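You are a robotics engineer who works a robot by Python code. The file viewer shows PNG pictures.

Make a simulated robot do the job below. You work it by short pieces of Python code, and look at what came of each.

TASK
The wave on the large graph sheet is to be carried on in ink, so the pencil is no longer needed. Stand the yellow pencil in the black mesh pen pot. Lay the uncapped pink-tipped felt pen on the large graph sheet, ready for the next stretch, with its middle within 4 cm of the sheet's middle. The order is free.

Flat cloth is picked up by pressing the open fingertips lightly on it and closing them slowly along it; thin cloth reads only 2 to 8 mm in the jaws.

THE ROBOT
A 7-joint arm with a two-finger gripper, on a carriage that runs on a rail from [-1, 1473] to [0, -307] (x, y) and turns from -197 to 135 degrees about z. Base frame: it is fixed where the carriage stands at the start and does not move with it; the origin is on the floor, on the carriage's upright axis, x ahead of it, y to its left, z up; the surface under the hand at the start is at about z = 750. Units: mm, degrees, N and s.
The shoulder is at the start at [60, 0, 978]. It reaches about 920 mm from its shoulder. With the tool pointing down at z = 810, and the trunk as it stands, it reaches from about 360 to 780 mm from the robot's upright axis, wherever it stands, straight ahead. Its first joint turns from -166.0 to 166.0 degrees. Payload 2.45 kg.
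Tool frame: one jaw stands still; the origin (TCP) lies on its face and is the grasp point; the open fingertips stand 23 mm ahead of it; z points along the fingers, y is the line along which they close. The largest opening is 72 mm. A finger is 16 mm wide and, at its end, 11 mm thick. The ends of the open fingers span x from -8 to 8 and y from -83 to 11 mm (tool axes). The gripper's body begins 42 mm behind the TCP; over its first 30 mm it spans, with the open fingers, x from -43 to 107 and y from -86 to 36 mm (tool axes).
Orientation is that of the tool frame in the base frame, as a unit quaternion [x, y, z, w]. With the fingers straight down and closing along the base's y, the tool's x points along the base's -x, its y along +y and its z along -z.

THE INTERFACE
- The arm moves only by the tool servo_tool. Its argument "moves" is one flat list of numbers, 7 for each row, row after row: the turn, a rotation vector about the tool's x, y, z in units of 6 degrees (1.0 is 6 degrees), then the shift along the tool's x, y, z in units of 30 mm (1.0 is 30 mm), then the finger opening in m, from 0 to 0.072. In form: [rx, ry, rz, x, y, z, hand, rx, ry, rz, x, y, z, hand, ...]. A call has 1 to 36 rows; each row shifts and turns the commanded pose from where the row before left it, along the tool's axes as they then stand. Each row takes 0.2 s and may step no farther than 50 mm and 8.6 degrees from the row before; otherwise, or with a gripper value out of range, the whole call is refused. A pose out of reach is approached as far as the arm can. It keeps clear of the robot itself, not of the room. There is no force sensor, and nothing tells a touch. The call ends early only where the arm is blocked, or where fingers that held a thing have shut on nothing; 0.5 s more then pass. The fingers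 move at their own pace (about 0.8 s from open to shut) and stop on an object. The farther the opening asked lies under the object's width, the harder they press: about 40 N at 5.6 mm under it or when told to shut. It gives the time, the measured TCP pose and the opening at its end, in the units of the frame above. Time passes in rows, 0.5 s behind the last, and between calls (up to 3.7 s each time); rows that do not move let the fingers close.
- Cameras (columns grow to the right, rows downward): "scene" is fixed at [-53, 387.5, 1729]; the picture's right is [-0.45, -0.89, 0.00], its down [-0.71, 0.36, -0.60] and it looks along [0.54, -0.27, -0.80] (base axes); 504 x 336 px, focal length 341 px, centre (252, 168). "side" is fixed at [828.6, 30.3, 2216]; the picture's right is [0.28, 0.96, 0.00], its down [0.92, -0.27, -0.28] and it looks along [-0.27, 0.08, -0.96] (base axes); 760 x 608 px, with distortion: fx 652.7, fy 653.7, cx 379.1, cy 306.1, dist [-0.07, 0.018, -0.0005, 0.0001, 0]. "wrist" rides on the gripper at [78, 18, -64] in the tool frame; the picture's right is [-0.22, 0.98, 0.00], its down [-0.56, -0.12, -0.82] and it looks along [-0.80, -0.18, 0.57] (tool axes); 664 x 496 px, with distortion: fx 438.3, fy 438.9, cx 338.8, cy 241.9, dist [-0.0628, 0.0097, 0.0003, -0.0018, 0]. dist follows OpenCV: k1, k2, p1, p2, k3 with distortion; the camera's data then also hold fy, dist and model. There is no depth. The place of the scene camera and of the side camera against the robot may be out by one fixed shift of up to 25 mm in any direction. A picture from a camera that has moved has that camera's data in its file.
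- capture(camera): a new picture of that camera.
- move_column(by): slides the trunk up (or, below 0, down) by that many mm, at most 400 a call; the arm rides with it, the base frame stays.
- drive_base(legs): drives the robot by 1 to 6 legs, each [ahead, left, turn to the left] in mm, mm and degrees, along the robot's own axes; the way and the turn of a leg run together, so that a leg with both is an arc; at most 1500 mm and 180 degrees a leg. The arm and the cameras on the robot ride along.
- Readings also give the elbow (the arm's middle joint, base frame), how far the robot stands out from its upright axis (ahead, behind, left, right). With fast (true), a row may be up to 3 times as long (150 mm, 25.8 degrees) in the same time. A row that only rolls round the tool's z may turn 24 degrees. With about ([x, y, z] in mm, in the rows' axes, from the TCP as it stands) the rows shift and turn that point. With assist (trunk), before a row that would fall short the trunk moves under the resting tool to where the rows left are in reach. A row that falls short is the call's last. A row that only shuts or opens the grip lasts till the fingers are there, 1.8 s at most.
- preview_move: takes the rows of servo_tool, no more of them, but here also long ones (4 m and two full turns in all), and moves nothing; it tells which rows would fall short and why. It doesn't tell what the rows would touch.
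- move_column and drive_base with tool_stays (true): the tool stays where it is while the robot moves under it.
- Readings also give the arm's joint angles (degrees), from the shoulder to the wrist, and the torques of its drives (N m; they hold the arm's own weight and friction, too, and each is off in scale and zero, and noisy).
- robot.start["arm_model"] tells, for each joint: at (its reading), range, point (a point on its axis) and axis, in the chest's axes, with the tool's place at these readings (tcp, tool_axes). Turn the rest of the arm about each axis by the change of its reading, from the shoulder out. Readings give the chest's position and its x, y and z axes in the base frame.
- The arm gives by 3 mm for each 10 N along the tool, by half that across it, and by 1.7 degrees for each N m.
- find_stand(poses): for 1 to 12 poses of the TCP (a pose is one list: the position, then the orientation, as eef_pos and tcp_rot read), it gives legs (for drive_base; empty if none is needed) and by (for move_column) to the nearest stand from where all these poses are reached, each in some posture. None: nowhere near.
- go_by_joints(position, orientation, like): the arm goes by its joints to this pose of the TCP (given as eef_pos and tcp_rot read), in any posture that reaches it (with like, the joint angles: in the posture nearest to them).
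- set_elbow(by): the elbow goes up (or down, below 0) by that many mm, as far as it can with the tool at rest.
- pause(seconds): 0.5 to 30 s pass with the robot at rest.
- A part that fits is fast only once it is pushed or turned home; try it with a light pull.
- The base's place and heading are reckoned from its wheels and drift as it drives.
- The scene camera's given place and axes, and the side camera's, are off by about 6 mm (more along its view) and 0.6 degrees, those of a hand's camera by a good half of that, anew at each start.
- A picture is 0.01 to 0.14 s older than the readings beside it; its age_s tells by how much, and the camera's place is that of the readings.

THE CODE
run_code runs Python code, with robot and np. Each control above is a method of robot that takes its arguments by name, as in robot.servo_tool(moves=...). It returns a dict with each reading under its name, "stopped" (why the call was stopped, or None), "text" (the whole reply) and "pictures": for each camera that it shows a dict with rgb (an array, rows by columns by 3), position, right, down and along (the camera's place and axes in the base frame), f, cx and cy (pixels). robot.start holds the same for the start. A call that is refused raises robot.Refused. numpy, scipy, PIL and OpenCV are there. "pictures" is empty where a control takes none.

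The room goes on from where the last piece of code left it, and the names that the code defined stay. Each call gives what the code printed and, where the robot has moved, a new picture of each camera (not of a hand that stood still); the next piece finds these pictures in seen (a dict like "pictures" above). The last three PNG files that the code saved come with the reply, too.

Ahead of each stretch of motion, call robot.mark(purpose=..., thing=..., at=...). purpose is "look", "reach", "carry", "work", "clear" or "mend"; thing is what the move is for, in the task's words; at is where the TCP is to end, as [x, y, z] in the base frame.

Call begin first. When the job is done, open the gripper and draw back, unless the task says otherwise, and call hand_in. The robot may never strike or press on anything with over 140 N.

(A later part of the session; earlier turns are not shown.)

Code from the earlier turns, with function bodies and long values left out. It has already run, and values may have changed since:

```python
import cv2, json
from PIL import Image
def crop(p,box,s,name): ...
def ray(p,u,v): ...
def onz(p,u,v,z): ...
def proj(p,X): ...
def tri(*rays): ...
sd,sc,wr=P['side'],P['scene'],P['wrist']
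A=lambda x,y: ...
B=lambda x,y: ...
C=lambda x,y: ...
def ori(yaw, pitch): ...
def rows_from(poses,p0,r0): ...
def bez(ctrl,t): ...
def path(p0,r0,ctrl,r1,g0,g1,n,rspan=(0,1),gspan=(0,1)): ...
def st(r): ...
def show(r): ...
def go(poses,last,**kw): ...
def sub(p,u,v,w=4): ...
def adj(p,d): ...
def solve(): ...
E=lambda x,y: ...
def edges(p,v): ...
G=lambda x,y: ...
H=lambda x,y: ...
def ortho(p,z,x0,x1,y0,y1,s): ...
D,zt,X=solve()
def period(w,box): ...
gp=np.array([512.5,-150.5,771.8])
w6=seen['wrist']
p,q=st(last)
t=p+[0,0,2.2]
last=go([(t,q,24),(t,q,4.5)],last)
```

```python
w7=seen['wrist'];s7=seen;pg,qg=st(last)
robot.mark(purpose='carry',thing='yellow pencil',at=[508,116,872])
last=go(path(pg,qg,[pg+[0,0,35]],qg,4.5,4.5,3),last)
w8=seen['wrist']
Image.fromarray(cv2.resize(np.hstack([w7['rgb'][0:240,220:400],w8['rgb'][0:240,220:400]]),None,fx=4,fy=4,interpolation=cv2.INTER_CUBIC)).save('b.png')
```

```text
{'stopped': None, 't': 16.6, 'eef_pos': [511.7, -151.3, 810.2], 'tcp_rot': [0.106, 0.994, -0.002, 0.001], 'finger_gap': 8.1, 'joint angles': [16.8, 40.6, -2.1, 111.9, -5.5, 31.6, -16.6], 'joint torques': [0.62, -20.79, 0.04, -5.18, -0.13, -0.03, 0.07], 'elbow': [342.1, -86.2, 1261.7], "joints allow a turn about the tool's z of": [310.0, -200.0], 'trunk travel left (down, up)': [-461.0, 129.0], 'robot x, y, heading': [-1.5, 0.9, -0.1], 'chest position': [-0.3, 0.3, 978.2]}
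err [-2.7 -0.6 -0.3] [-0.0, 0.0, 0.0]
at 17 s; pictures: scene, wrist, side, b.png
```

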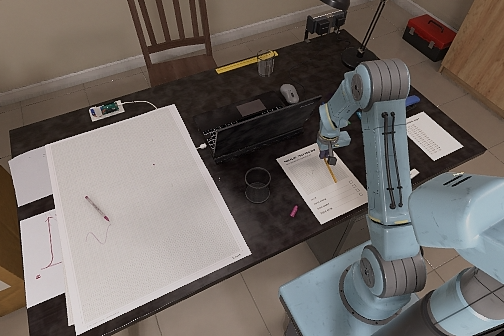

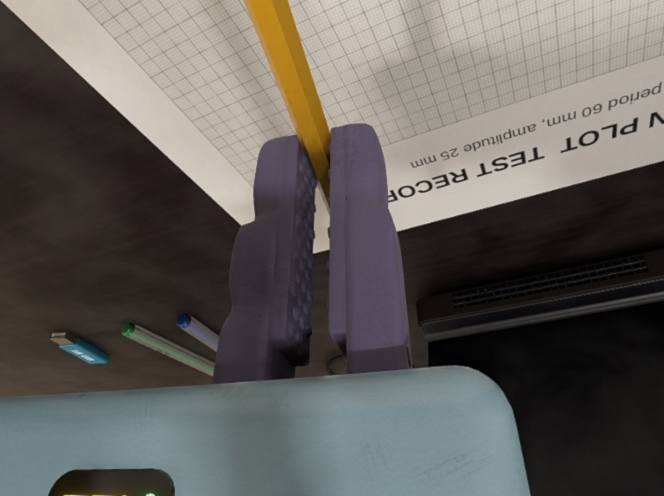

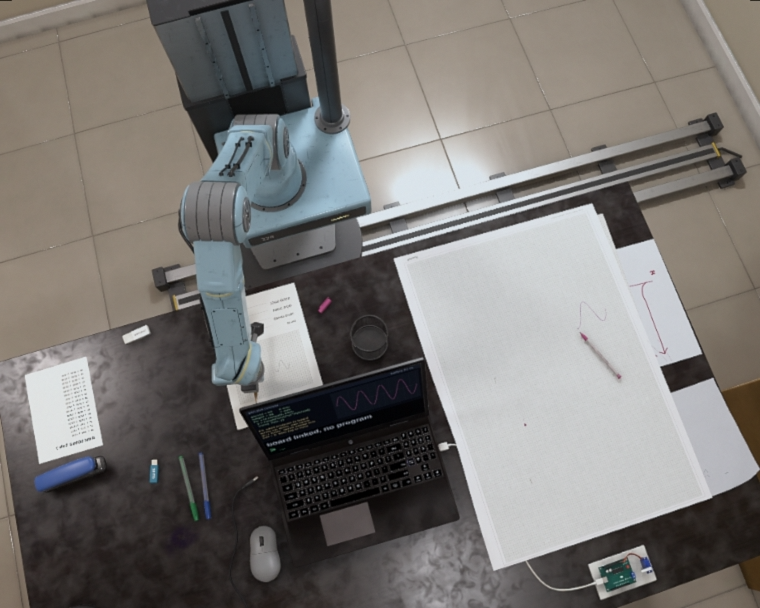

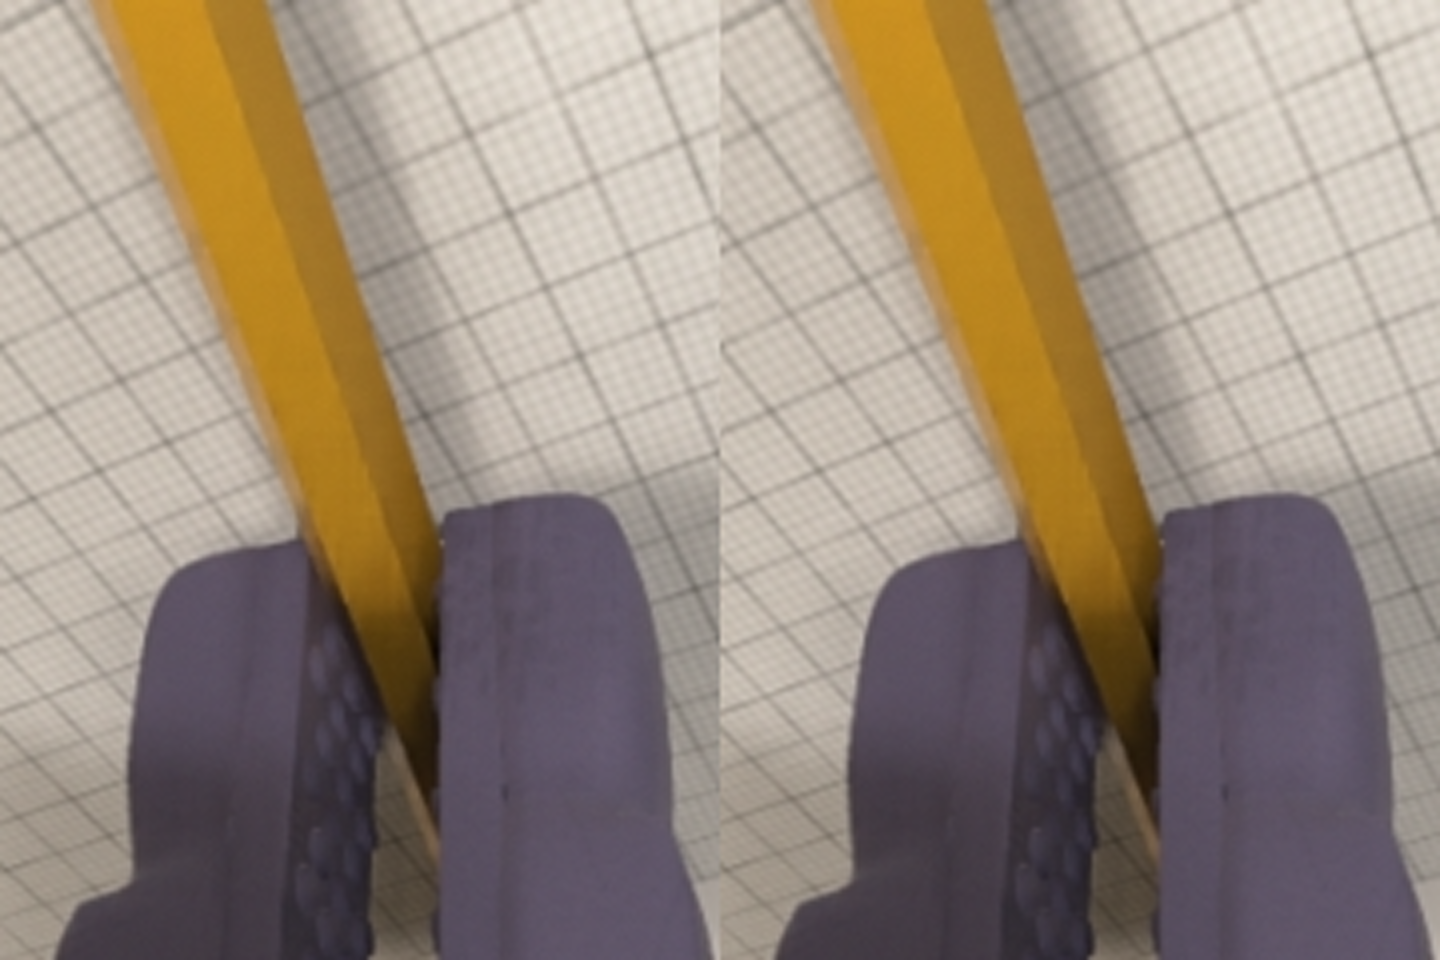

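```python
print(X['pot rim'],X['pot base'])
sa,ca=adj(sd,D[1]),adj(sc,D[2])
e=(onz(sa,*G(335,377),755.4)+onz(ca,*H(835,705),755.4))/2;print(qg.inv().apply(e-(pg+[-1,0,-.7])))
pe=np.array([118,-4.1,19.5]);pt=np.array([-50,-4.1,19.5])
pot=np.array([495.5,113,0]);yaw=-18;dv=np.array([np.cos(np.radians(yaw)),np.sin(np.radians(yaw)),0])
rp=ori(yaw,63)
entry=pot-10*dv+[0,0,876]-rp.apply(pe); fin=pot-24*dv+[0,0,760]-rp.apply(pe)
print(entry,fin)
p0,q0=st(last)
poses=path(p0,q0,[[505,-150,920],[505,-70,1005],[512,30,1008],entry],rp,4.5,4.5,17,rspan=(0.0,0.92))
for p,q,g in poses: print(p,'end',p+q.apply(pe),'tip',p+q.apply(pt),'wrist',p+q.apply([0,0,-182]))
print(robot.preview_move(moves=rows_from(poses+path(entry,rp,[fin],rp,4.5,4.5,6),p0,q0))['text'])
```

```text
[497.3 111.9 850.6] [498.  111.7 760.2]
[115.4  -6.9  19.1]
[521.7 108.8 990. ] [508.4 113.1 874. ]
[ 510.9 -150.7  823. ] end [ 395.6 -129.8  799.1] tip [ 559.6 -165.7  805.4] wrist [ 504.5 -148.3 1004.9]
[ 510.  -148.7  840.1] end [ 396.  -127.7  810.6] tip [ 559.4 -164.   825. ] wrist [ 495.1 -144.  1021.5]
[ 509.1 -144.3  860.4] end [ 397.  -123.2  824. ] tip [ 559.1 -160.1  848.4] wrist [ 483.7 -136.7 1040.5]
[ 508.2 -136.7  882.5] end [ 399.  -115.7  838.4] tip [ 558.8 -152.9  874.2] wrist [ 470.9 -125.7 1060.3]
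[ 507.6 -125.5  905.2] end [ 402.1 -104.8  852.6] tip [ 558.6 -142.2  901. ] wrist [ 457.2 -110.8 1079.5]
[ 507.2 -110.5  927.1] end [406.5 -90.3 865.8] tip [ 558.3 -127.6  927.3] wrist [ 443.2  -91.7 1096.4]
[507.3 -92.  947.1] end [412.3 -72.6 877. ] tip [ 558.  -109.4  952. ] wrist [ 429.3  -69.  1109.9]
[507.8 -70.5 964.1] end [419.4 -52.2 885.6] tip [557.7 -88.1 973.9] wrist [ 416.2  -43.2 1119. ]
[508.7 -46.9 977.7] end [427.7 -29.8 891.3] tip [557.5 -64.5 992.2] wrist [ 404.   -15.2 1123.2]
[510.  -22.  987.6] end [437.   -6.5 894.1] tip [ 557.2  -39.6 1006.7] wrist [ 393.3   13.7 1122.6]
[511.6   3.  993.9] end [446.9  16.9 894.2] tip [ 556.8  -14.4 1017.3] wrist [ 384.3   42.5 1117.7]
[513.5  27.2 997. ] end [457.   39.2 892.1] tip [ 556.5   10.  1024.3] wrist [ 376.9   70.1 1109.3]
[515.4  49.6 997.6] end [467.   59.8 888.6] tip [ 556.2   32.6 1028.4] wrist [ 371.1   95.5 1098.5]
[517.3  69.4 996.4] end [476.3  77.9 884.3] tip [ 555.8   52.9 1030.2] wrist [ 366.9  117.9 1086.7]
[519.1  86.2 994.3] end [483.4  93.5 880.3] tip [ 555.9   69.9 1030. ] wrist [ 364.8  136.3 1077. ]
[520.6  99.4 992. ] end [484.9 106.7 878. ] tip [ 557.4   83.1 1027.7] wrist [ 366.3  149.5 1074.6]
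[521.7 108.8 990. ] end [486.  116.1 876. ] tip [ 558.5   92.5 1025.7] wrist [ 367.5  158.9 1072.6]
every row is in reach
at 17 s; pictures: scene, wrist, side
```

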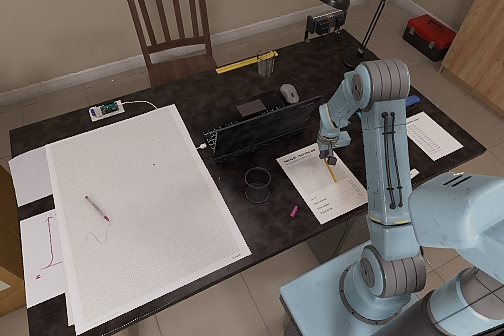

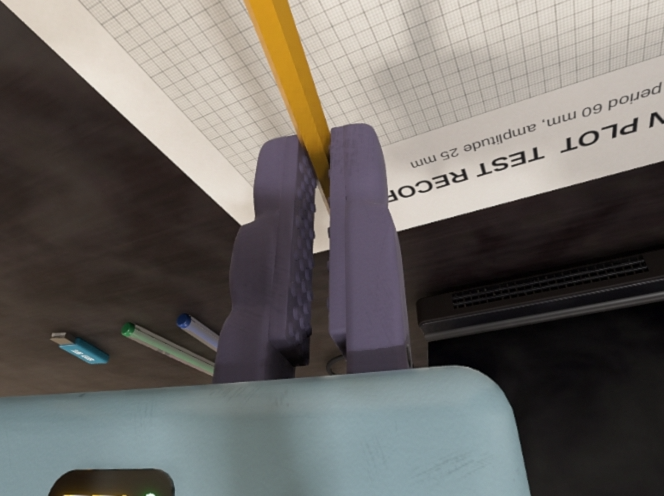

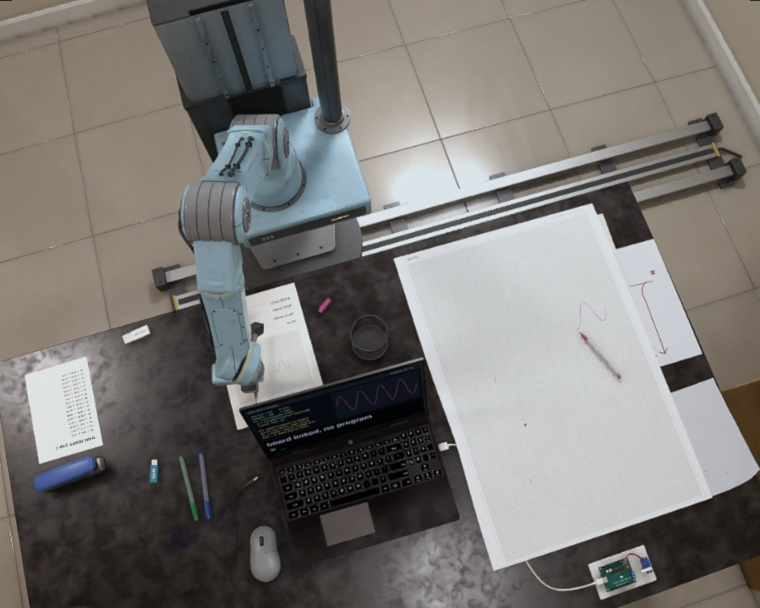

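```python
robot.mark(purpose='carry',thing='yellow pencil',at=fin.tolist())
last=go(poses,last)
```

```text
{'stopped': None, 't': 20.6, 'eef_pos': [522.1, 110.2, 990.0], 'tcp_rot': [0.134, 0.841, -0.082, 0.517], 'finger_gap': 8.1, 'joint angles': [-76.1, 33.7, -62.0, 134.7, 44.0, -27.7, 16.5], 'joint torques': [0.73, -13.73, -4.12, -4.91, -0.17, -1.02, 0.0], 'elbow': [149.9, 224.8, 1305.0], "joints allow a turn about the tool's z of": [180.0, -360.0], 'trunk travel left (down, up)': [-461.0, 129.0], 'robot x, y, heading': [-1.5, 0.9, -0.1], 'chest position': [-0.4, 0.2, 978.6]}
err [0.4 1.4 0. ] [0.06, -0.16, 0.07]
at 21 s; pictures: scene, wrist, side
```

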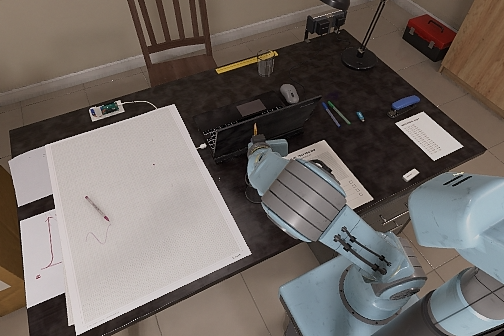

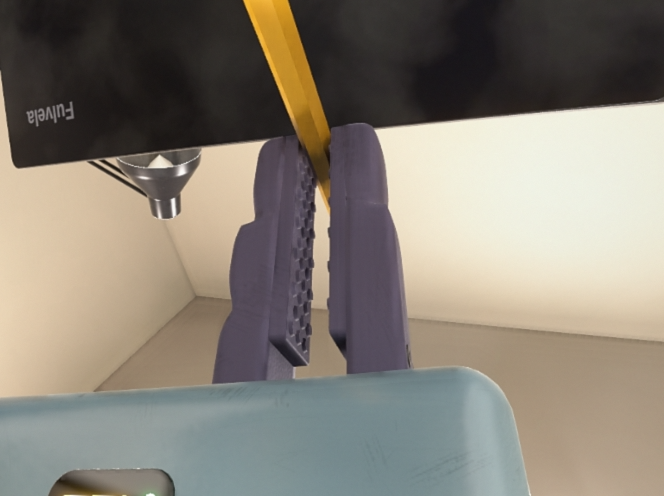

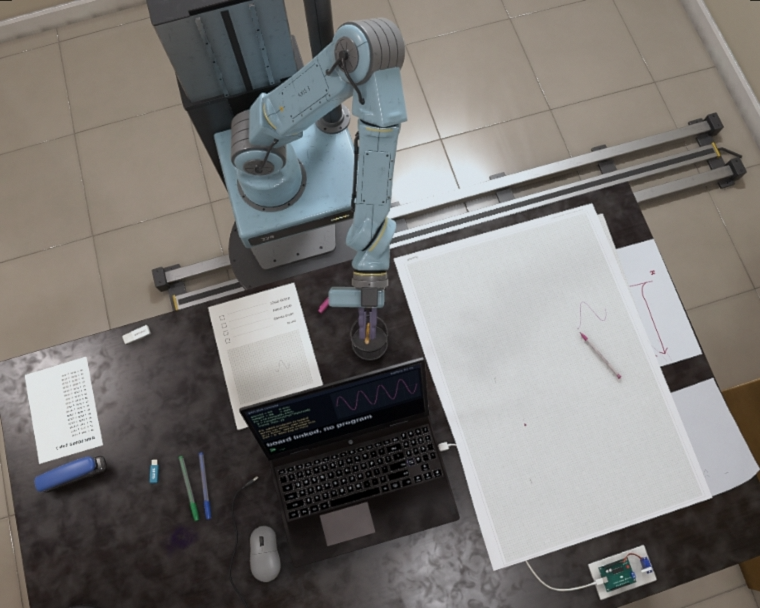

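```python
s9=seen;p,q=st(last)
def overlay(pic,cam,box,s,pts,name):
    im=cv2.resize(pic['rgb'][box[1]:box[3],box[0]:box[2]],None,fx=s,fy=s,interpolation=cv2.INTER_CUBIC)
    im=(255*(im/255.)**.7).astype(np.uint8)
    for u in proj(cam,pts): cv2.circle(im,tuple(((u-box[:2]+.5)*s).astype(int)),3,(0,255,0),-1)
    Image.fromarray(im).save(name)
rim=[pot+[39*np.cos(a),39*np.sin(a),850] for a in np.linspace(0,6.28,13)]
overlay(seen['side'],sa,(325,280,410,375),10,[p+q.apply(x) for x in (pe,pt,[-8,0,23])]+rim,'b.png')
overlay(seen['scene'],ca,(225,105,295,185),10,[p+q.apply(x) for x in (pe,pt,[-8,0,23])],'c.png')
```

```text
at 21 s; pictures: b.png, c.png
```

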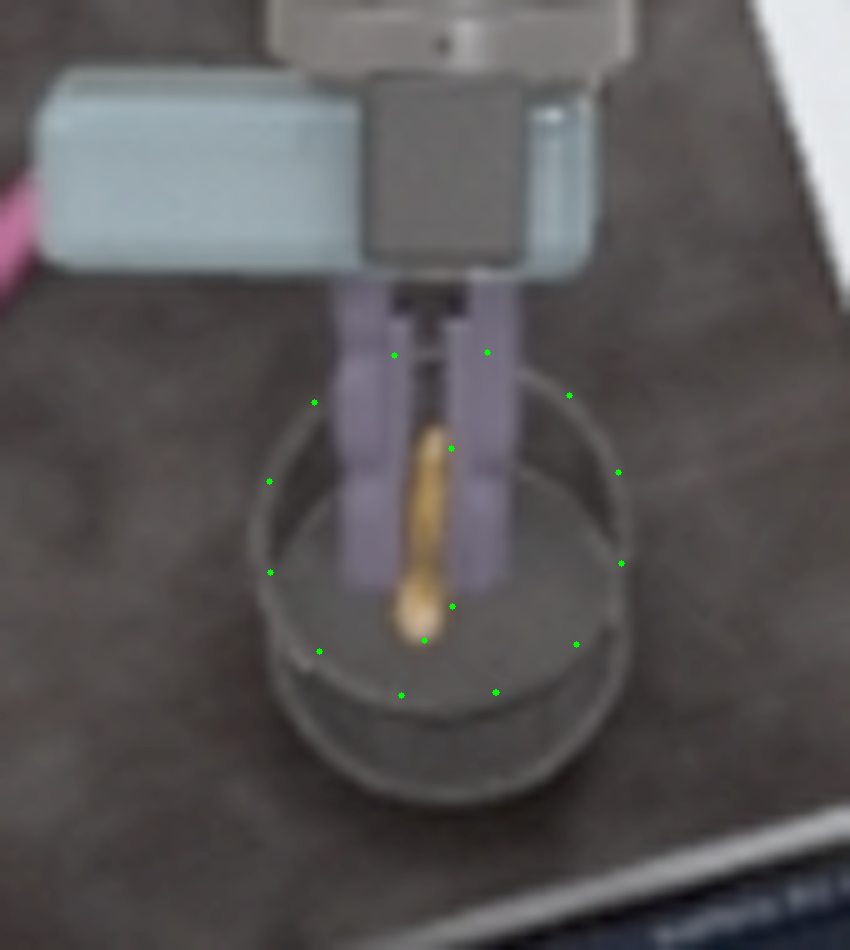

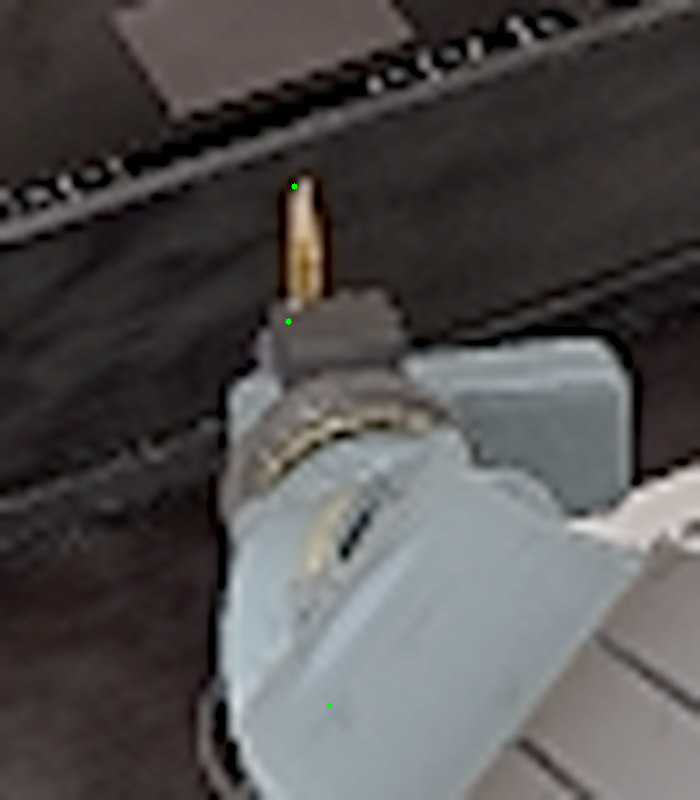

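```python
fin2=fin+5*dv+[0,1,-3]
robot.mark(purpose='carry',thing='yellow pencil',at=fin2.tolist())
last=go(path(p,q,[p+[0,0,-70],fin2],rp,4.5,4.5,7),last)
p,q=st(last)
overlay(seen['side'],sa,(325,280,410,375),10,[p+q.apply(x) for x in (pe,pt,[-8,0,23])]+rim,'b.png')
```

```text
{'stopped': None, 't': 22.4, 'eef_pos': [514.9, 110.1, 869.8], 'tcp_rot': [0.134, 0.842, -0.082, 0.517], 'finger_gap': 8.1, 'joint angles': [-63.0, 48.3, -43.4, 138.1, 44.3, -47.2, 40.0], 'joint torques': [0.28, -17.77, -4.83, -1.95, 0.09, -0.67, -0.1], 'elbow': [228.4, 271.6, 1230.4], "joints allow a turn about the tool's z of": [150.0, -340.0], 'trunk travel left (down, up)': [-461.0, 129.0], 'robot x, y, heading': [-1.5, 0.9, -0.1], 'chest position': [-0.4, 0.3, 978.6]}
err [ 1.8 -2.5 -1.2] [0.05, -0.1, 0.05]
at 22 s; pictures: scene, wrist, side, b.png
```

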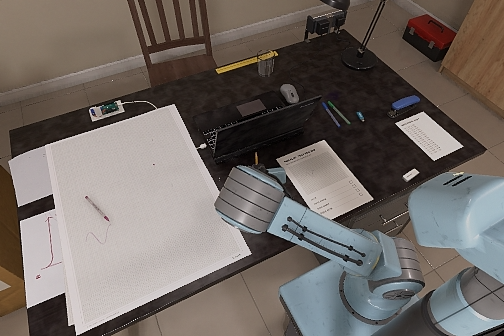

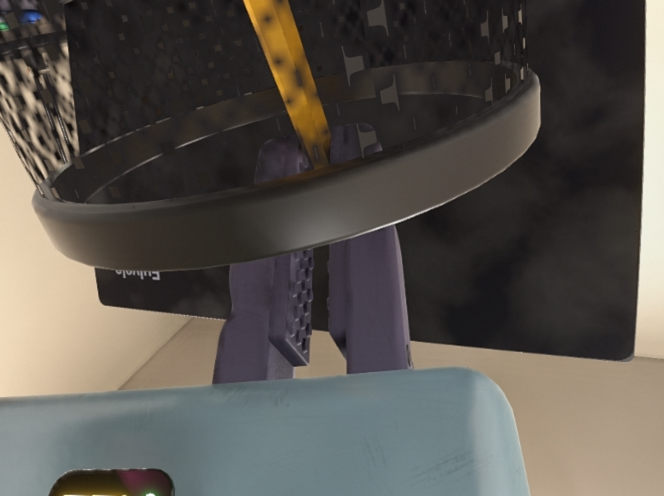

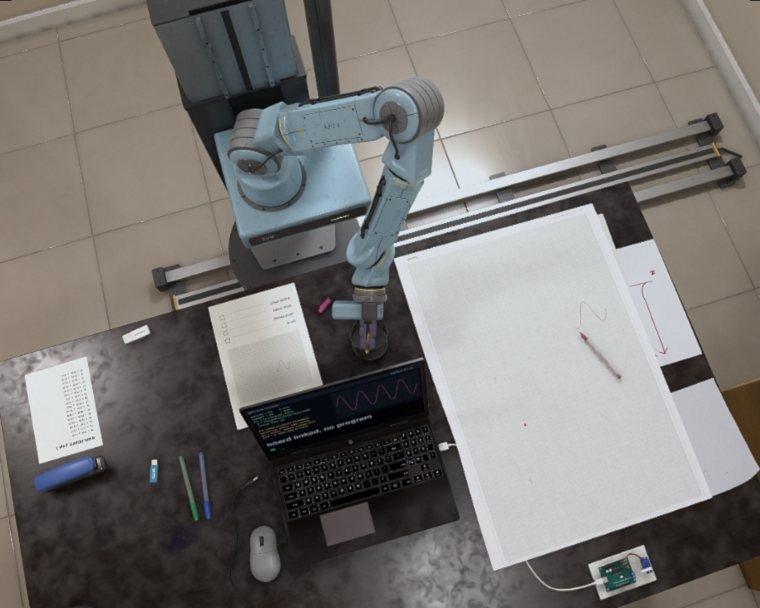

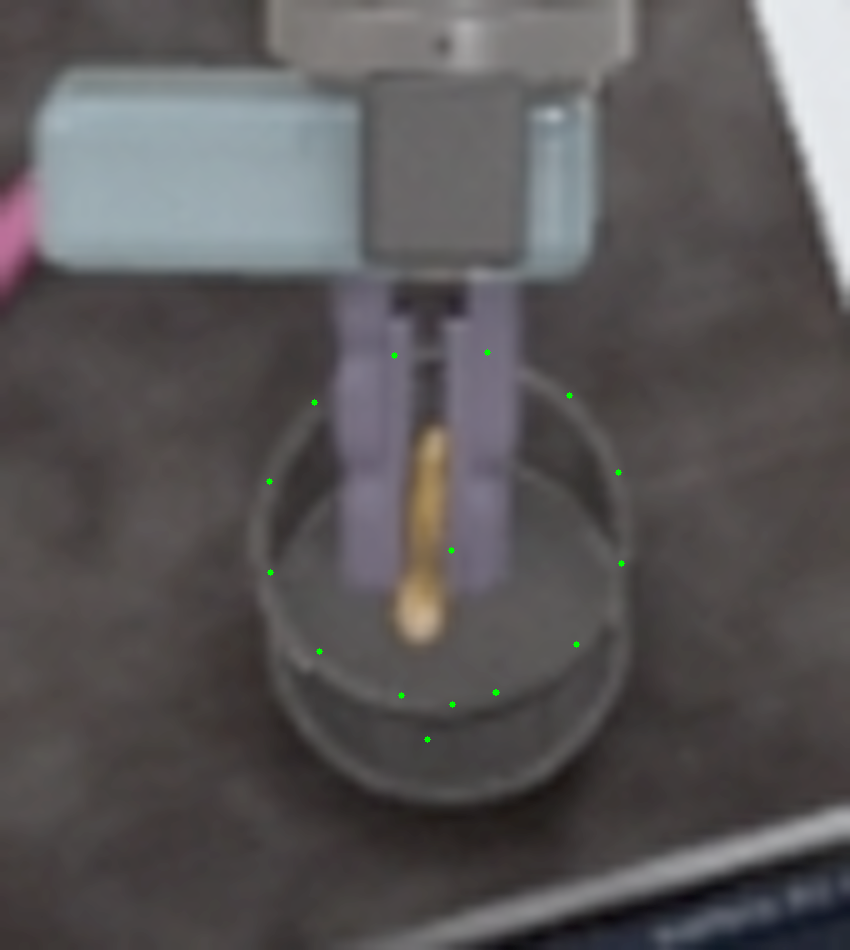

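```python
p,q=st(last)
out=np.array([500,185,930.]);rpen=ori(21.2,0)
poses=[(p,q,25)]+path(p,q,[p+q.apply([-8,1,-45]),[480,140,935],out],rpen,25,25,14,rspan=(0.1,1))
pv=robot.preview_move(moves=rows_from(poses,p,q))['text'];print(pv)
print(np.linalg.norm(np.array(rows_from(poses,p,q)).reshape(-1,7)[:,:3],axis=1).max()*6)
if 'every row' in pv:
    robot.mark(purpose='clear',thing='yellow pencil',at=out.tolist())
    last=go(poses,last)
```

```text
every row is in reach
7.5209505789407025
{'stopped': None, 't': 26.5, 'eef_pos': [499.0, 186.8, 931.9], 'tcp_rot': [-0.183, 0.983, 0.003, -0.002], 'finger_gap': 24.4, 'joint angles': [-36.3, 29.0, -17.9, 107.9, -1.3, 52.7, -23.7], 'joint torques': [0.23, -19.12, -0.98, -6.21, -0.1, -0.12, 0.13], 'elbow': [252.5, 130.5, 1319.5], "joints allow a turn about the tool's z of": [310.0, -190.0], 'trunk travel left (down, up)': [-461.0, 129.0], 'robot x, y, heading': [-1.5, 0.9, -0.1], 'chest position': [-0.4, 0.3, 978.6]}
err [-1.   1.8  1.9] [-0.38, 0.16, 0.11]
at 26 s; pictures: scene, wrist, side
```

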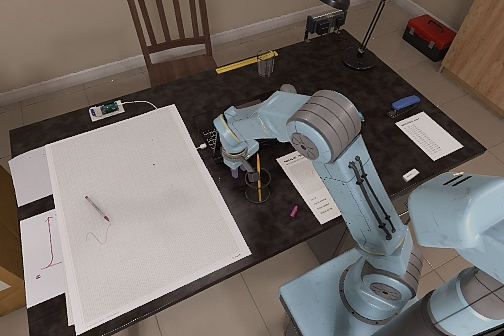

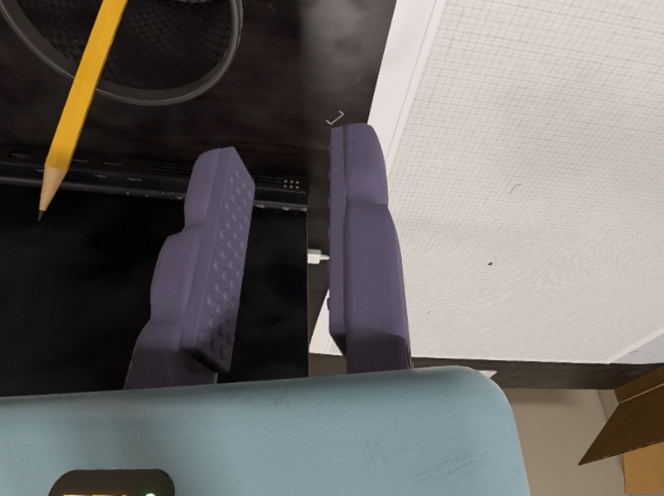

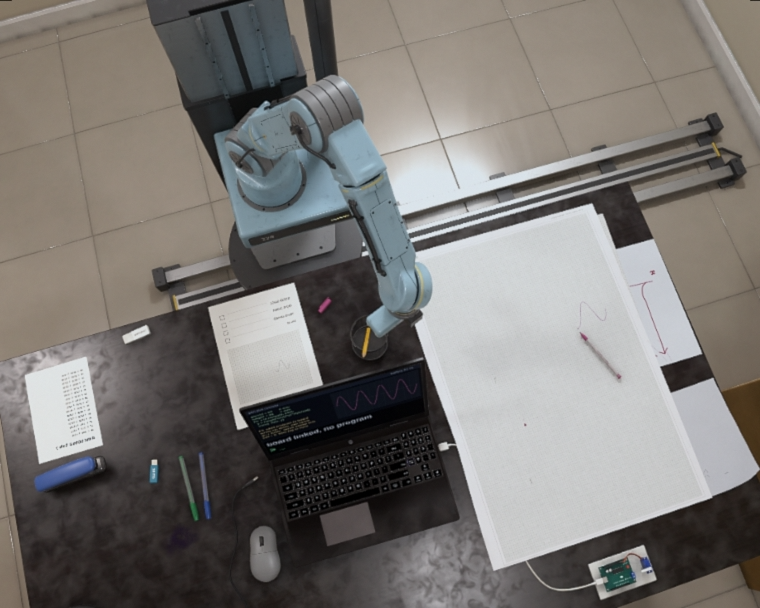

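```python
s10=seen
print(X['pen tip'],X['pen end'],sum(X['sheet%d'%i] for i in (1,2,3,4))/4)
qq=rpen.as_quat().tolist()
print(robot.find_stand(poses=[[676,617,772]+qq,[676,617,830]+qq,[680,487,772]+qq])['text'])
robot.mark(purpose='reach',thing='pink-tipped felt pen',at=[676,617,775])
last=robot.drive_base(legs=[[0,400,0]]);show(last)
```

```text
[613.6 584.5 756.1] [741.4 634.  756.2] [681.2 479.5 752.2]
legs: [[-0.4, 525.8, 0.0]]
by: 0.0
{'stopped': None, 't': 29.2, 'eef_pos': [500.8, 584.5, 931.5], 'tcp_rot': [-0.178, 0.984, 0.002, -0.001], 'finger_gap': 24.4, 'joint angles': [-36.3, 29.0, -17.9, 107.9, -1.2, 52.6, -23.6], 'joint torques': [0.47, -18.98, -1.22, -6.33, -0.17, -0.03, 0.1], 'elbow': [252.6, 528.6, 1315.4], 'trunk travel left (down, up)': [-462.0, 128.0], 'robot x, y, heading': [-2.4, 401.2, -1.0], 'chest position': [-0.5, 403.8, 978.3]}
at 29 s; pictures: scene, wrist, side
```

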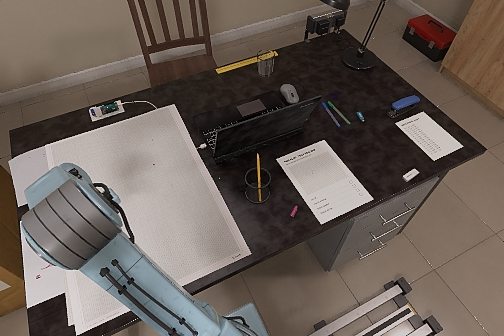

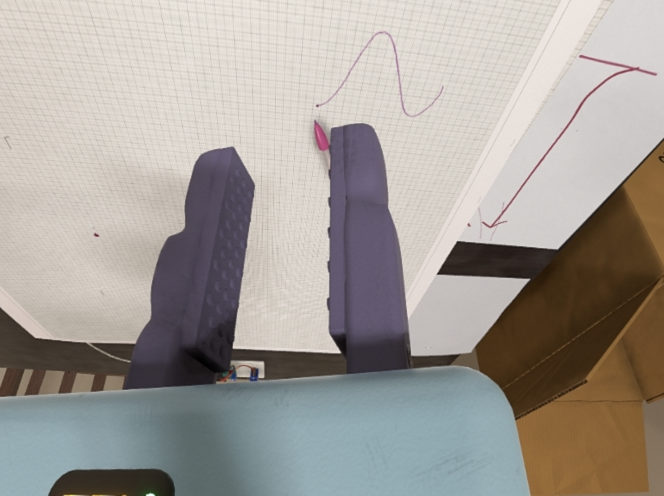

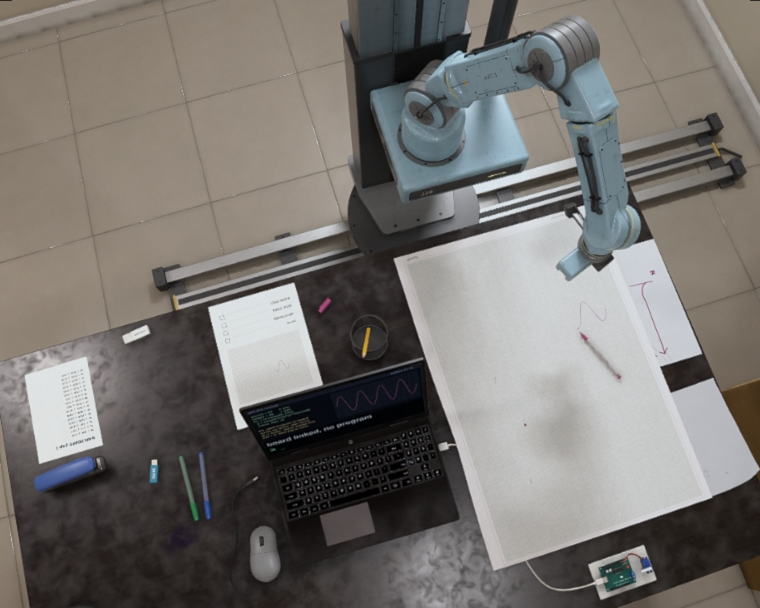

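```python
s11=seen;w11=adj(seen['wrist'],D[0])
tip=onz(w11,315,120,756.5);dot=onz(w11,96,235,752);print(tip,X['pen tip'],dot,X['dot'])
ax=X['pen end']-X['pen tip'];L=np.linalg.norm(ax);ax/=L;print(L,np.degrees(np.arctan2(ax[1],ax[0])))
mid=tip+ax*L/2;rpen=ori(21.2,0)
gp=mid+rpen.apply([0,6.5,0]);gp[2]=774.5;pre=gp+[-3,-1,42];print(gp)
p,q=st(last)
poses=path(p,q,[pre+[-40,-10,70],pre],rpen,25,25,9)
pv=robot.preview_move(moves=rows_from(poses+[(gp,rpen,25),(gp+[0,-60,40],rpen,25),([682,484,774],rpen,25)],p,q))['text'];print(pv)
if 'every row' in pv and np.linalg.norm(tip-X['pen tip'])<15:
    robot.mark(purpose='reach',thing='pink-tipped felt pen',at=gp.tolist())
    last=go(poses,last)
```

```text
[614.3 584.8 756.5] [613.6 584.5 756.1] [774.4 391.5 752. ] [775.5 390.6 752.2]
137.09303864001475 21.166720875033523
[675.8 615.6 774.5]
every row is in reach
{'stopped': None, 't': 31.5, 'eef_pos': [671.9, 615.0, 816.8], 'tcp_rot': [-0.183, 0.983, 0.0, 0.0], 'finger_gap': 24.4, 'joint angles': [-26.7, 58.9, -14.0, 68.3, -2.7, 64.0, -28.3], 'joint torques': [0.79, -27.35, -2.14, -7.47, -0.14, -0.06, 0.09], 'elbow': [393.8, 556.5, 1157.4], "joints allow a turn about the tool's z of": [270.0, -170.0], 'trunk travel left (down, up)': [-462.0, 128.0], 'robot x, y, heading': [-2.4, 401.7, -1.0], 'chest position': [-0.4, 404.2, 978.3]}
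err [-0.9  0.4  0.3] [-0.0, -0.0, 0.11]
at 31 s; pictures: scene, wrist, side
```

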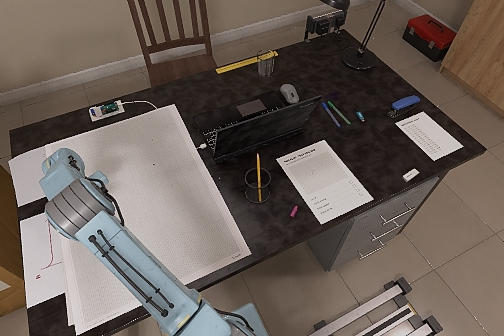

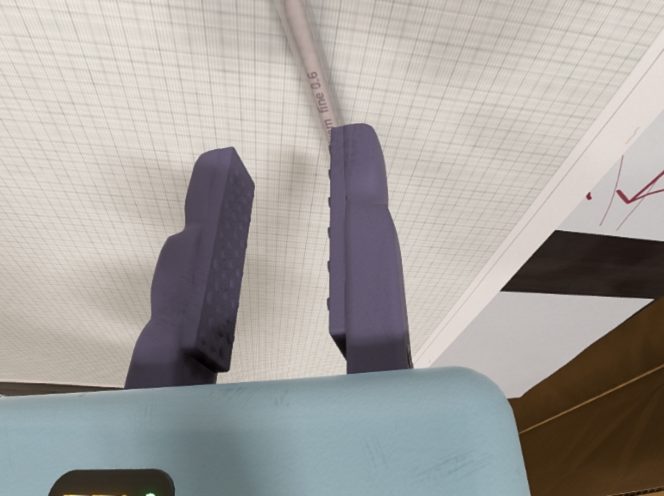

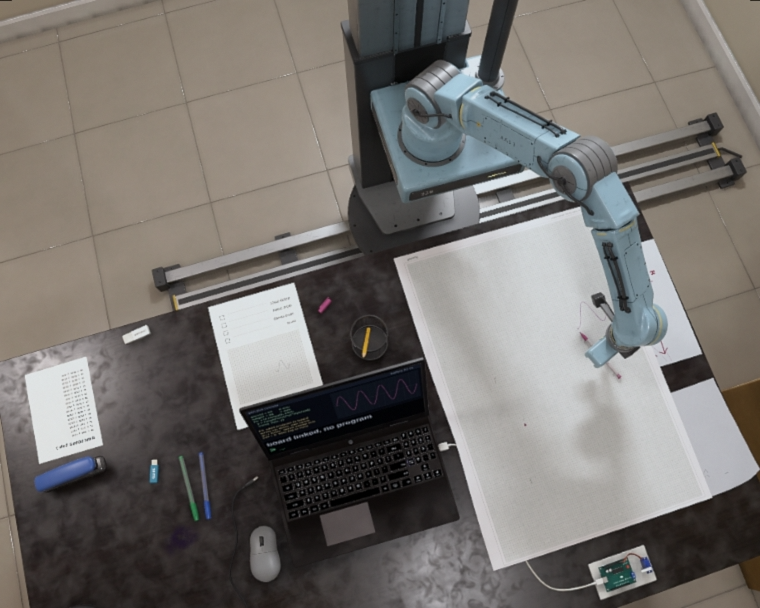

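```python
w12=seen['wrist'];wa=adj(w12,D[0]);p,q=st(last)
print(period(w12,(660,700,630,670)),period(w12,(665,705,550,590)))
crop(w12,(240,0,400,170),7,'b.png')
for z in (755,757,759):
  print(z,[q.inv().apply(onz(wa,*u,z)-p) for u in [(278,3),(304,3),(311,100),(334,100)]])
print(wa['position']-q.apply([78,18,-64]),p)
```

```text
[(np.float64(5.04), np.float64(751.0)), (np.float64(5.09), np.float64(752.3))] [(np.float64(5.1), np.float64(752.6)), (np.float64(5.065), np.float64(751.7))]
755 [array([ 21.9, -10.8,  61.8]), array([20.2, -3.6, 61.8]), array([-12.1, -10.7,  61.8]), array([-13.9,  -3.1,  61.8])]
757 [array([ 22.8, -10.4,  59.8]), array([21.1, -3.3, 59.8]), array([-10.7, -10.3,  59.8]), array([-12.5,  -2.7,  59.8])]
759 [array([23.6, -9.9, 57.8]), array([22. , -2.9, 57.8]), array([-9.3, -9.8, 57.8]), array([-11.1,  -2.4,  57.8])]
[673.1 616.5 817.4] [671.9 615.  816.8]
at 31 s; pictures: b.png
```

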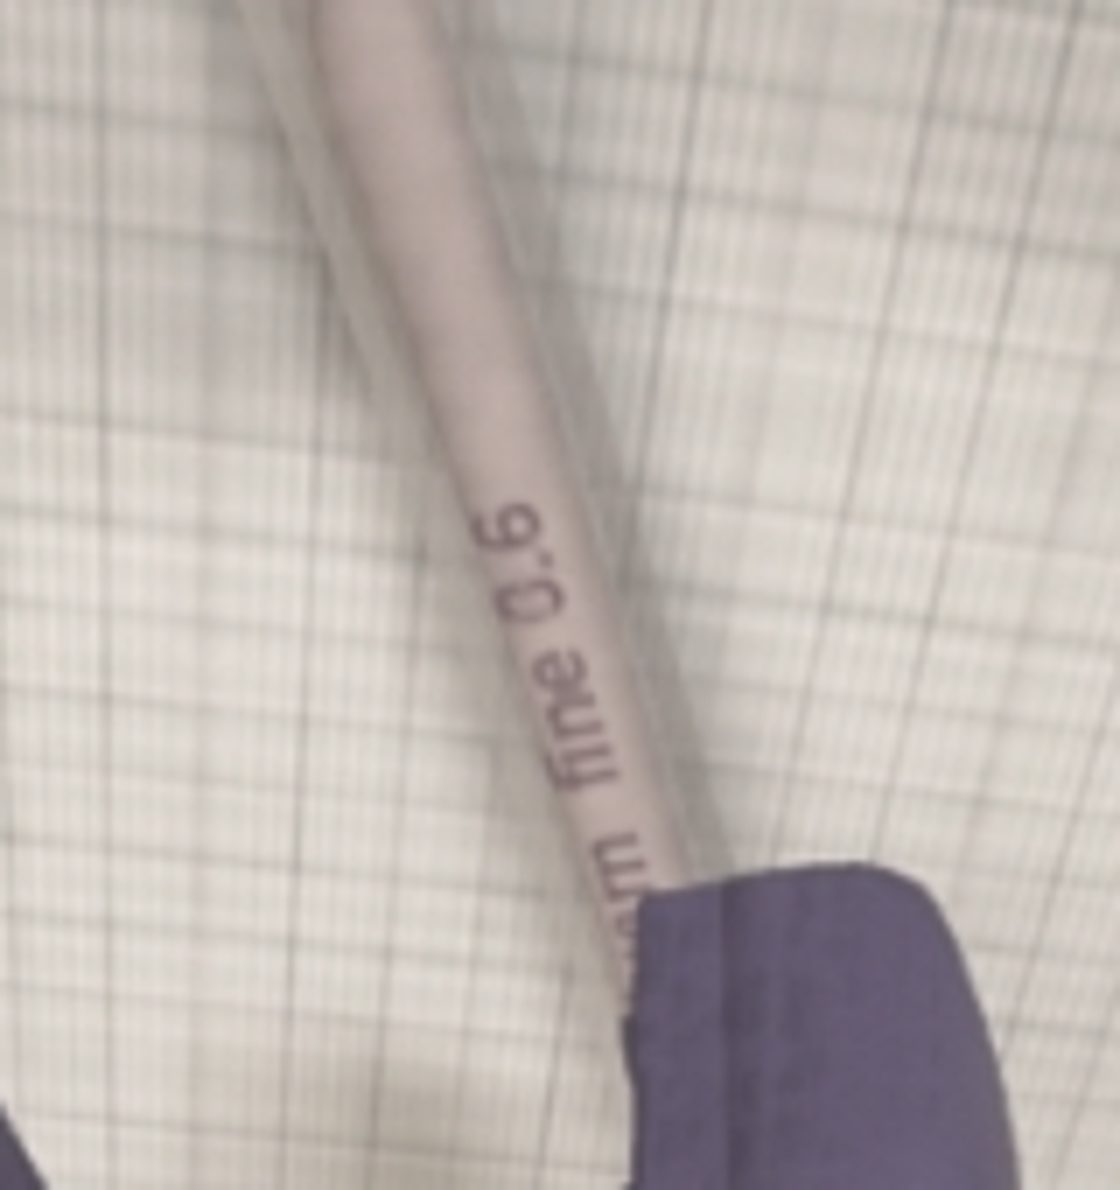

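```python
gp=p+q.apply([-4,0.3,42.3])
robot.mark(purpose='reach',thing='pink-tipped felt pen',at=gp.tolist())
last=go(path(p,q,[gp+[0,0,12],gp],q,25,25,5),last)
```

```text
{'stopped': None, 't': 32.8, 'eef_pos': [673.8, 616.2, 774.9], 'tcp_rot': [-0.183, 0.983, -0.001, 0.0], 'finger_gap': 24.4, 'joint angles': [-26.3, 63.0, -13.1, 67.3, -1.2, 60.1, -27.1], 'joint torques': [0.41, -28.11, -1.75, -6.97, -0.16, -0.09, 0.07], 'elbow': [405.3, 561.9, 1132.1], "joints allow a turn about the tool's z of": [250.0, -170.0], 'trunk travel left (down, up)': [-462.0, 128.0], 'robot x, y, heading': [-2.4, 401.7, -1.0], 'chest position': [-0.4, 404.3, 978.3]}
err [-1.7 -0.5  0.4] [0.11, 0.02, 0.0]
at 33 s; pictures: scene, wrist, side
```

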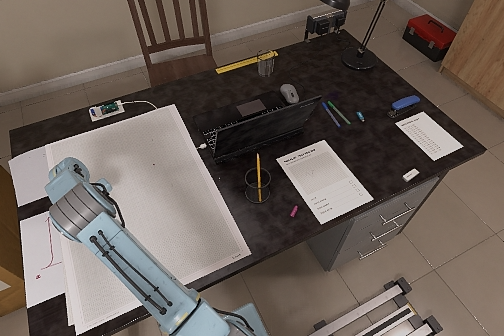

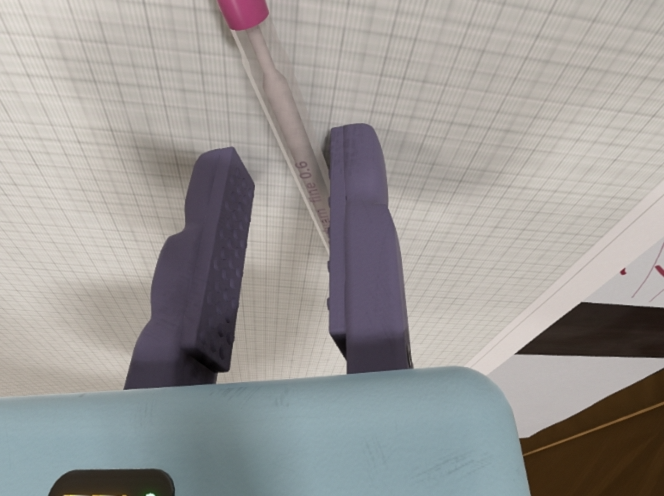

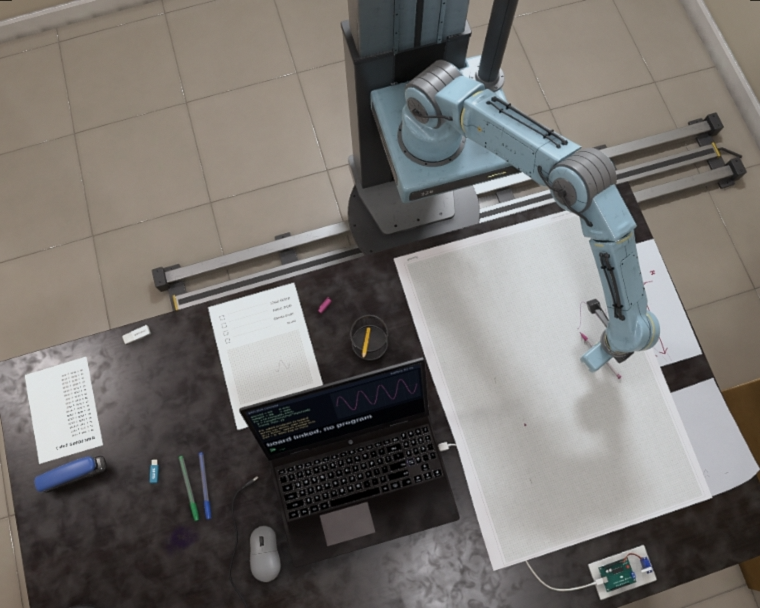

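```python
w13=seen['wrist'];pr=period(w13,(650,690,625,655))+period(w13,(655,690,555,580))
h=adj(w13,D[0])['position'][2]-np.median([x[1] for x in pr]);print(pr,h)
dz=float(np.clip(h-87,0,1.5))
p,q=st(last);t=p-[0,0,dz]
robot.mark(purpose='reach',thing='pink-tipped felt pen',at=t.tolist())
last=go(([(t,q,18)] if dz>.4 else [])+[(t if dz>.4 else p,q,6)],last)
```

```text
[(np.float64(5.075), np.float64(751.3)), (np.float64(5.19), np.float64(753.3)), (np.float64(5.0), np.float64(750.0)), (np.float64(5.095), np.float64(751.7))] 87.8935622695011
{'stopped': None, 't': 34.0, 'eef_pos': [674.3, 618.1, 775.0], 'tcp_rot': [-0.183, 0.983, 0.0, 0.0], 'finger_gap': 8.3, 'joint angles': [-26.3, 63.1, -13.1, 67.1, -1.3, 60.2, -27.1], 'joint torques': [0.86, -26.82, -0.99, -6.66, -0.02, -0.2, 0.02], 'elbow': [404.4, 558.4, 1130.0], "joints allow a turn about the tool's z of": [250.0, -170.0], 'trunk travel left (down, up)': [-462.0, 128.0], 'robot x, y, heading': [-2.4, 401.7, -1.0], 'chest position': [-0.6, 404.2, 978.3]}
err [0.5 1.9 1. ] [-0.11, -0.02, 0.0]
at 34 s; pictures: scene, wrist, side
```

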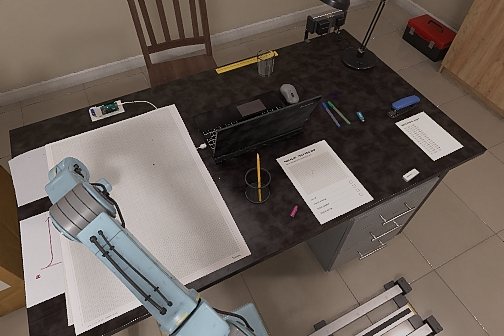

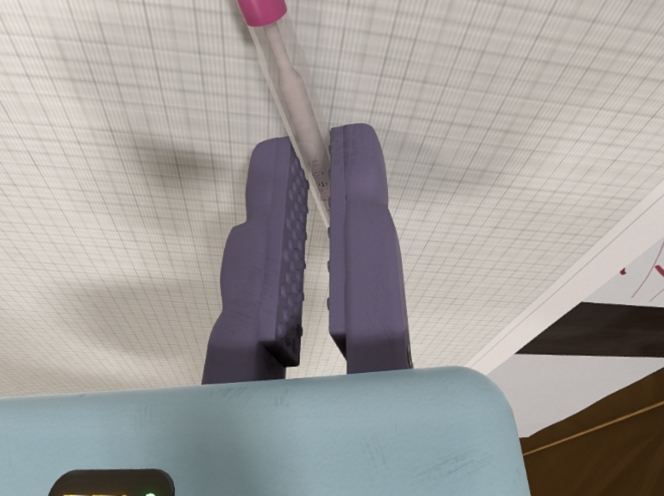

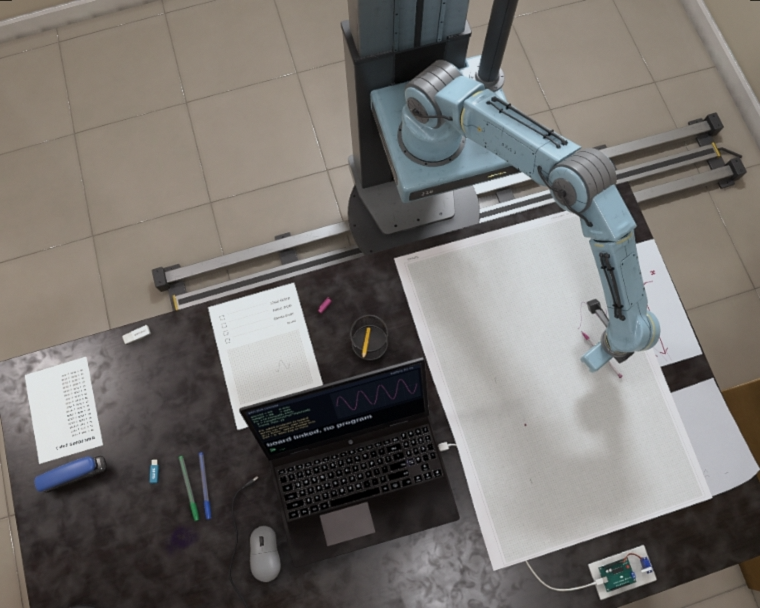

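```python
w14=seen['wrist'];p,q=st(last);t=p+[3,-132,0.3]
robot.mark(purpose='carry',thing='pink-tipped felt pen',at=t.tolist())
last=go(path(p,q,[p+[0,0,28],(p+t)/2+[0,0,45],t+[0,0,28],t+[0,0,10],t],q,6,6,10),last)
```

```text
{'stopped': None, 't': 36.2, 'eef_pos': [679.1, 484.6, 775.0], 'tcp_rot': [-0.183, 0.983, 0.0, 0.001], 'finger_gap': 8.3, 'joint angles': [-15.1, 59.6, -12.7, 75.6, 0.9, 54.2, -38.2], 'joint torques': [1.39, -25.01, -1.82, -6.04, -0.17, -0.29, 0.06], 'elbow': [419.9, 486.5, 1151.8], "joints allow a turn about the tool's z of": [290.0, -170.0], 'trunk travel left (down, up)': [-462.0, 128.0], 'robot x, y, heading': [-2.4, 401.7, -1.0], 'chest position': [-0.6, 404.4, 980.0]}
err [ 1.8 -1.5 -0.3] [0.02, -0.11, 0.0]
at 36 s; pictures: scene, wrist, side
```

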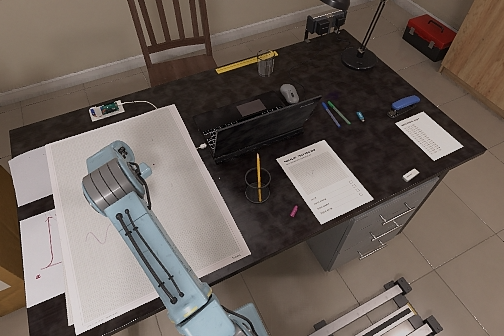

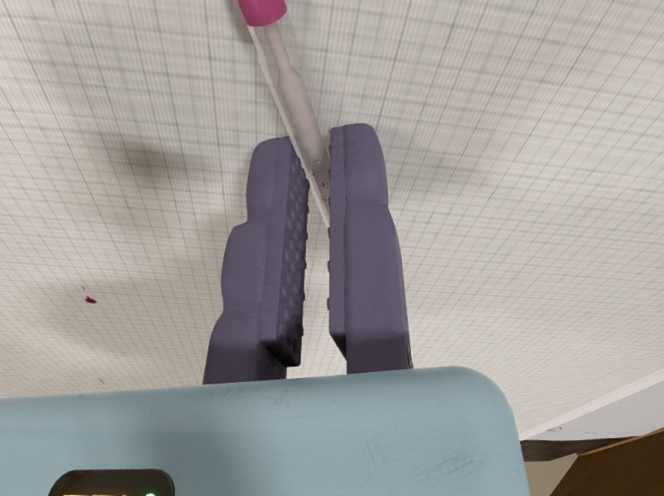

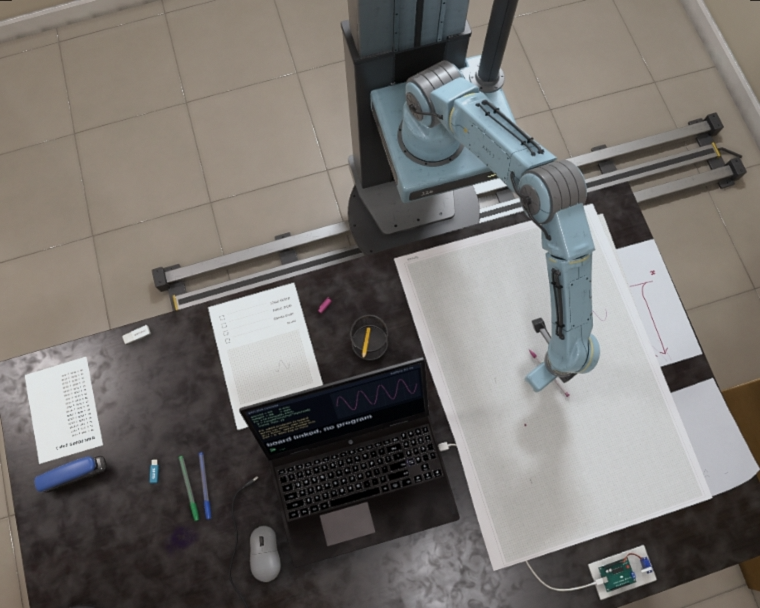

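```python
p,q=st(last);out=np.array([580,490,930.])
a=p+q.apply([0,1.5,-3])
poses=[(p,q,25),(a,q,25)]+path(a,q,[a+[0,0,90],out],q,25,72,9,gspan=(.15,.9))
robot.mark(purpose='clear',thing='pink-tipped felt pen',at=out.tolist())
last=go(poses,last)
```

```text
{'stopped': None, 't': 39.1, 'eef_pos': [583.2, 492.6, 928.0], 'tcp_rot': [-0.184, 0.983, 0.001, -0.001], 'finger_gap': 71.7, 'joint angles': [-20.3, 35.0, -14.8, 96.8, -4.3, 58.3, -36.8], 'joint torques': [0.55, -20.94, -0.93, -7.63, -0.31, 0.02, 0.05], 'elbow': [309.2, 481.3, 1293.1], "joints allow a turn about the tool's z of": [310.0, -170.0], 'trunk travel left (down, up)': [-462.0, 128.0], 'robot x, y, heading': [-2.4, 401.7, -1.0], 'chest position': [-0.2, 404.4, 979.9]}
err [ 3.2  2.6 -2. ] [-0.15, 0.2, -0.11]
at 39 s; pictures: scene, wrist, side
```

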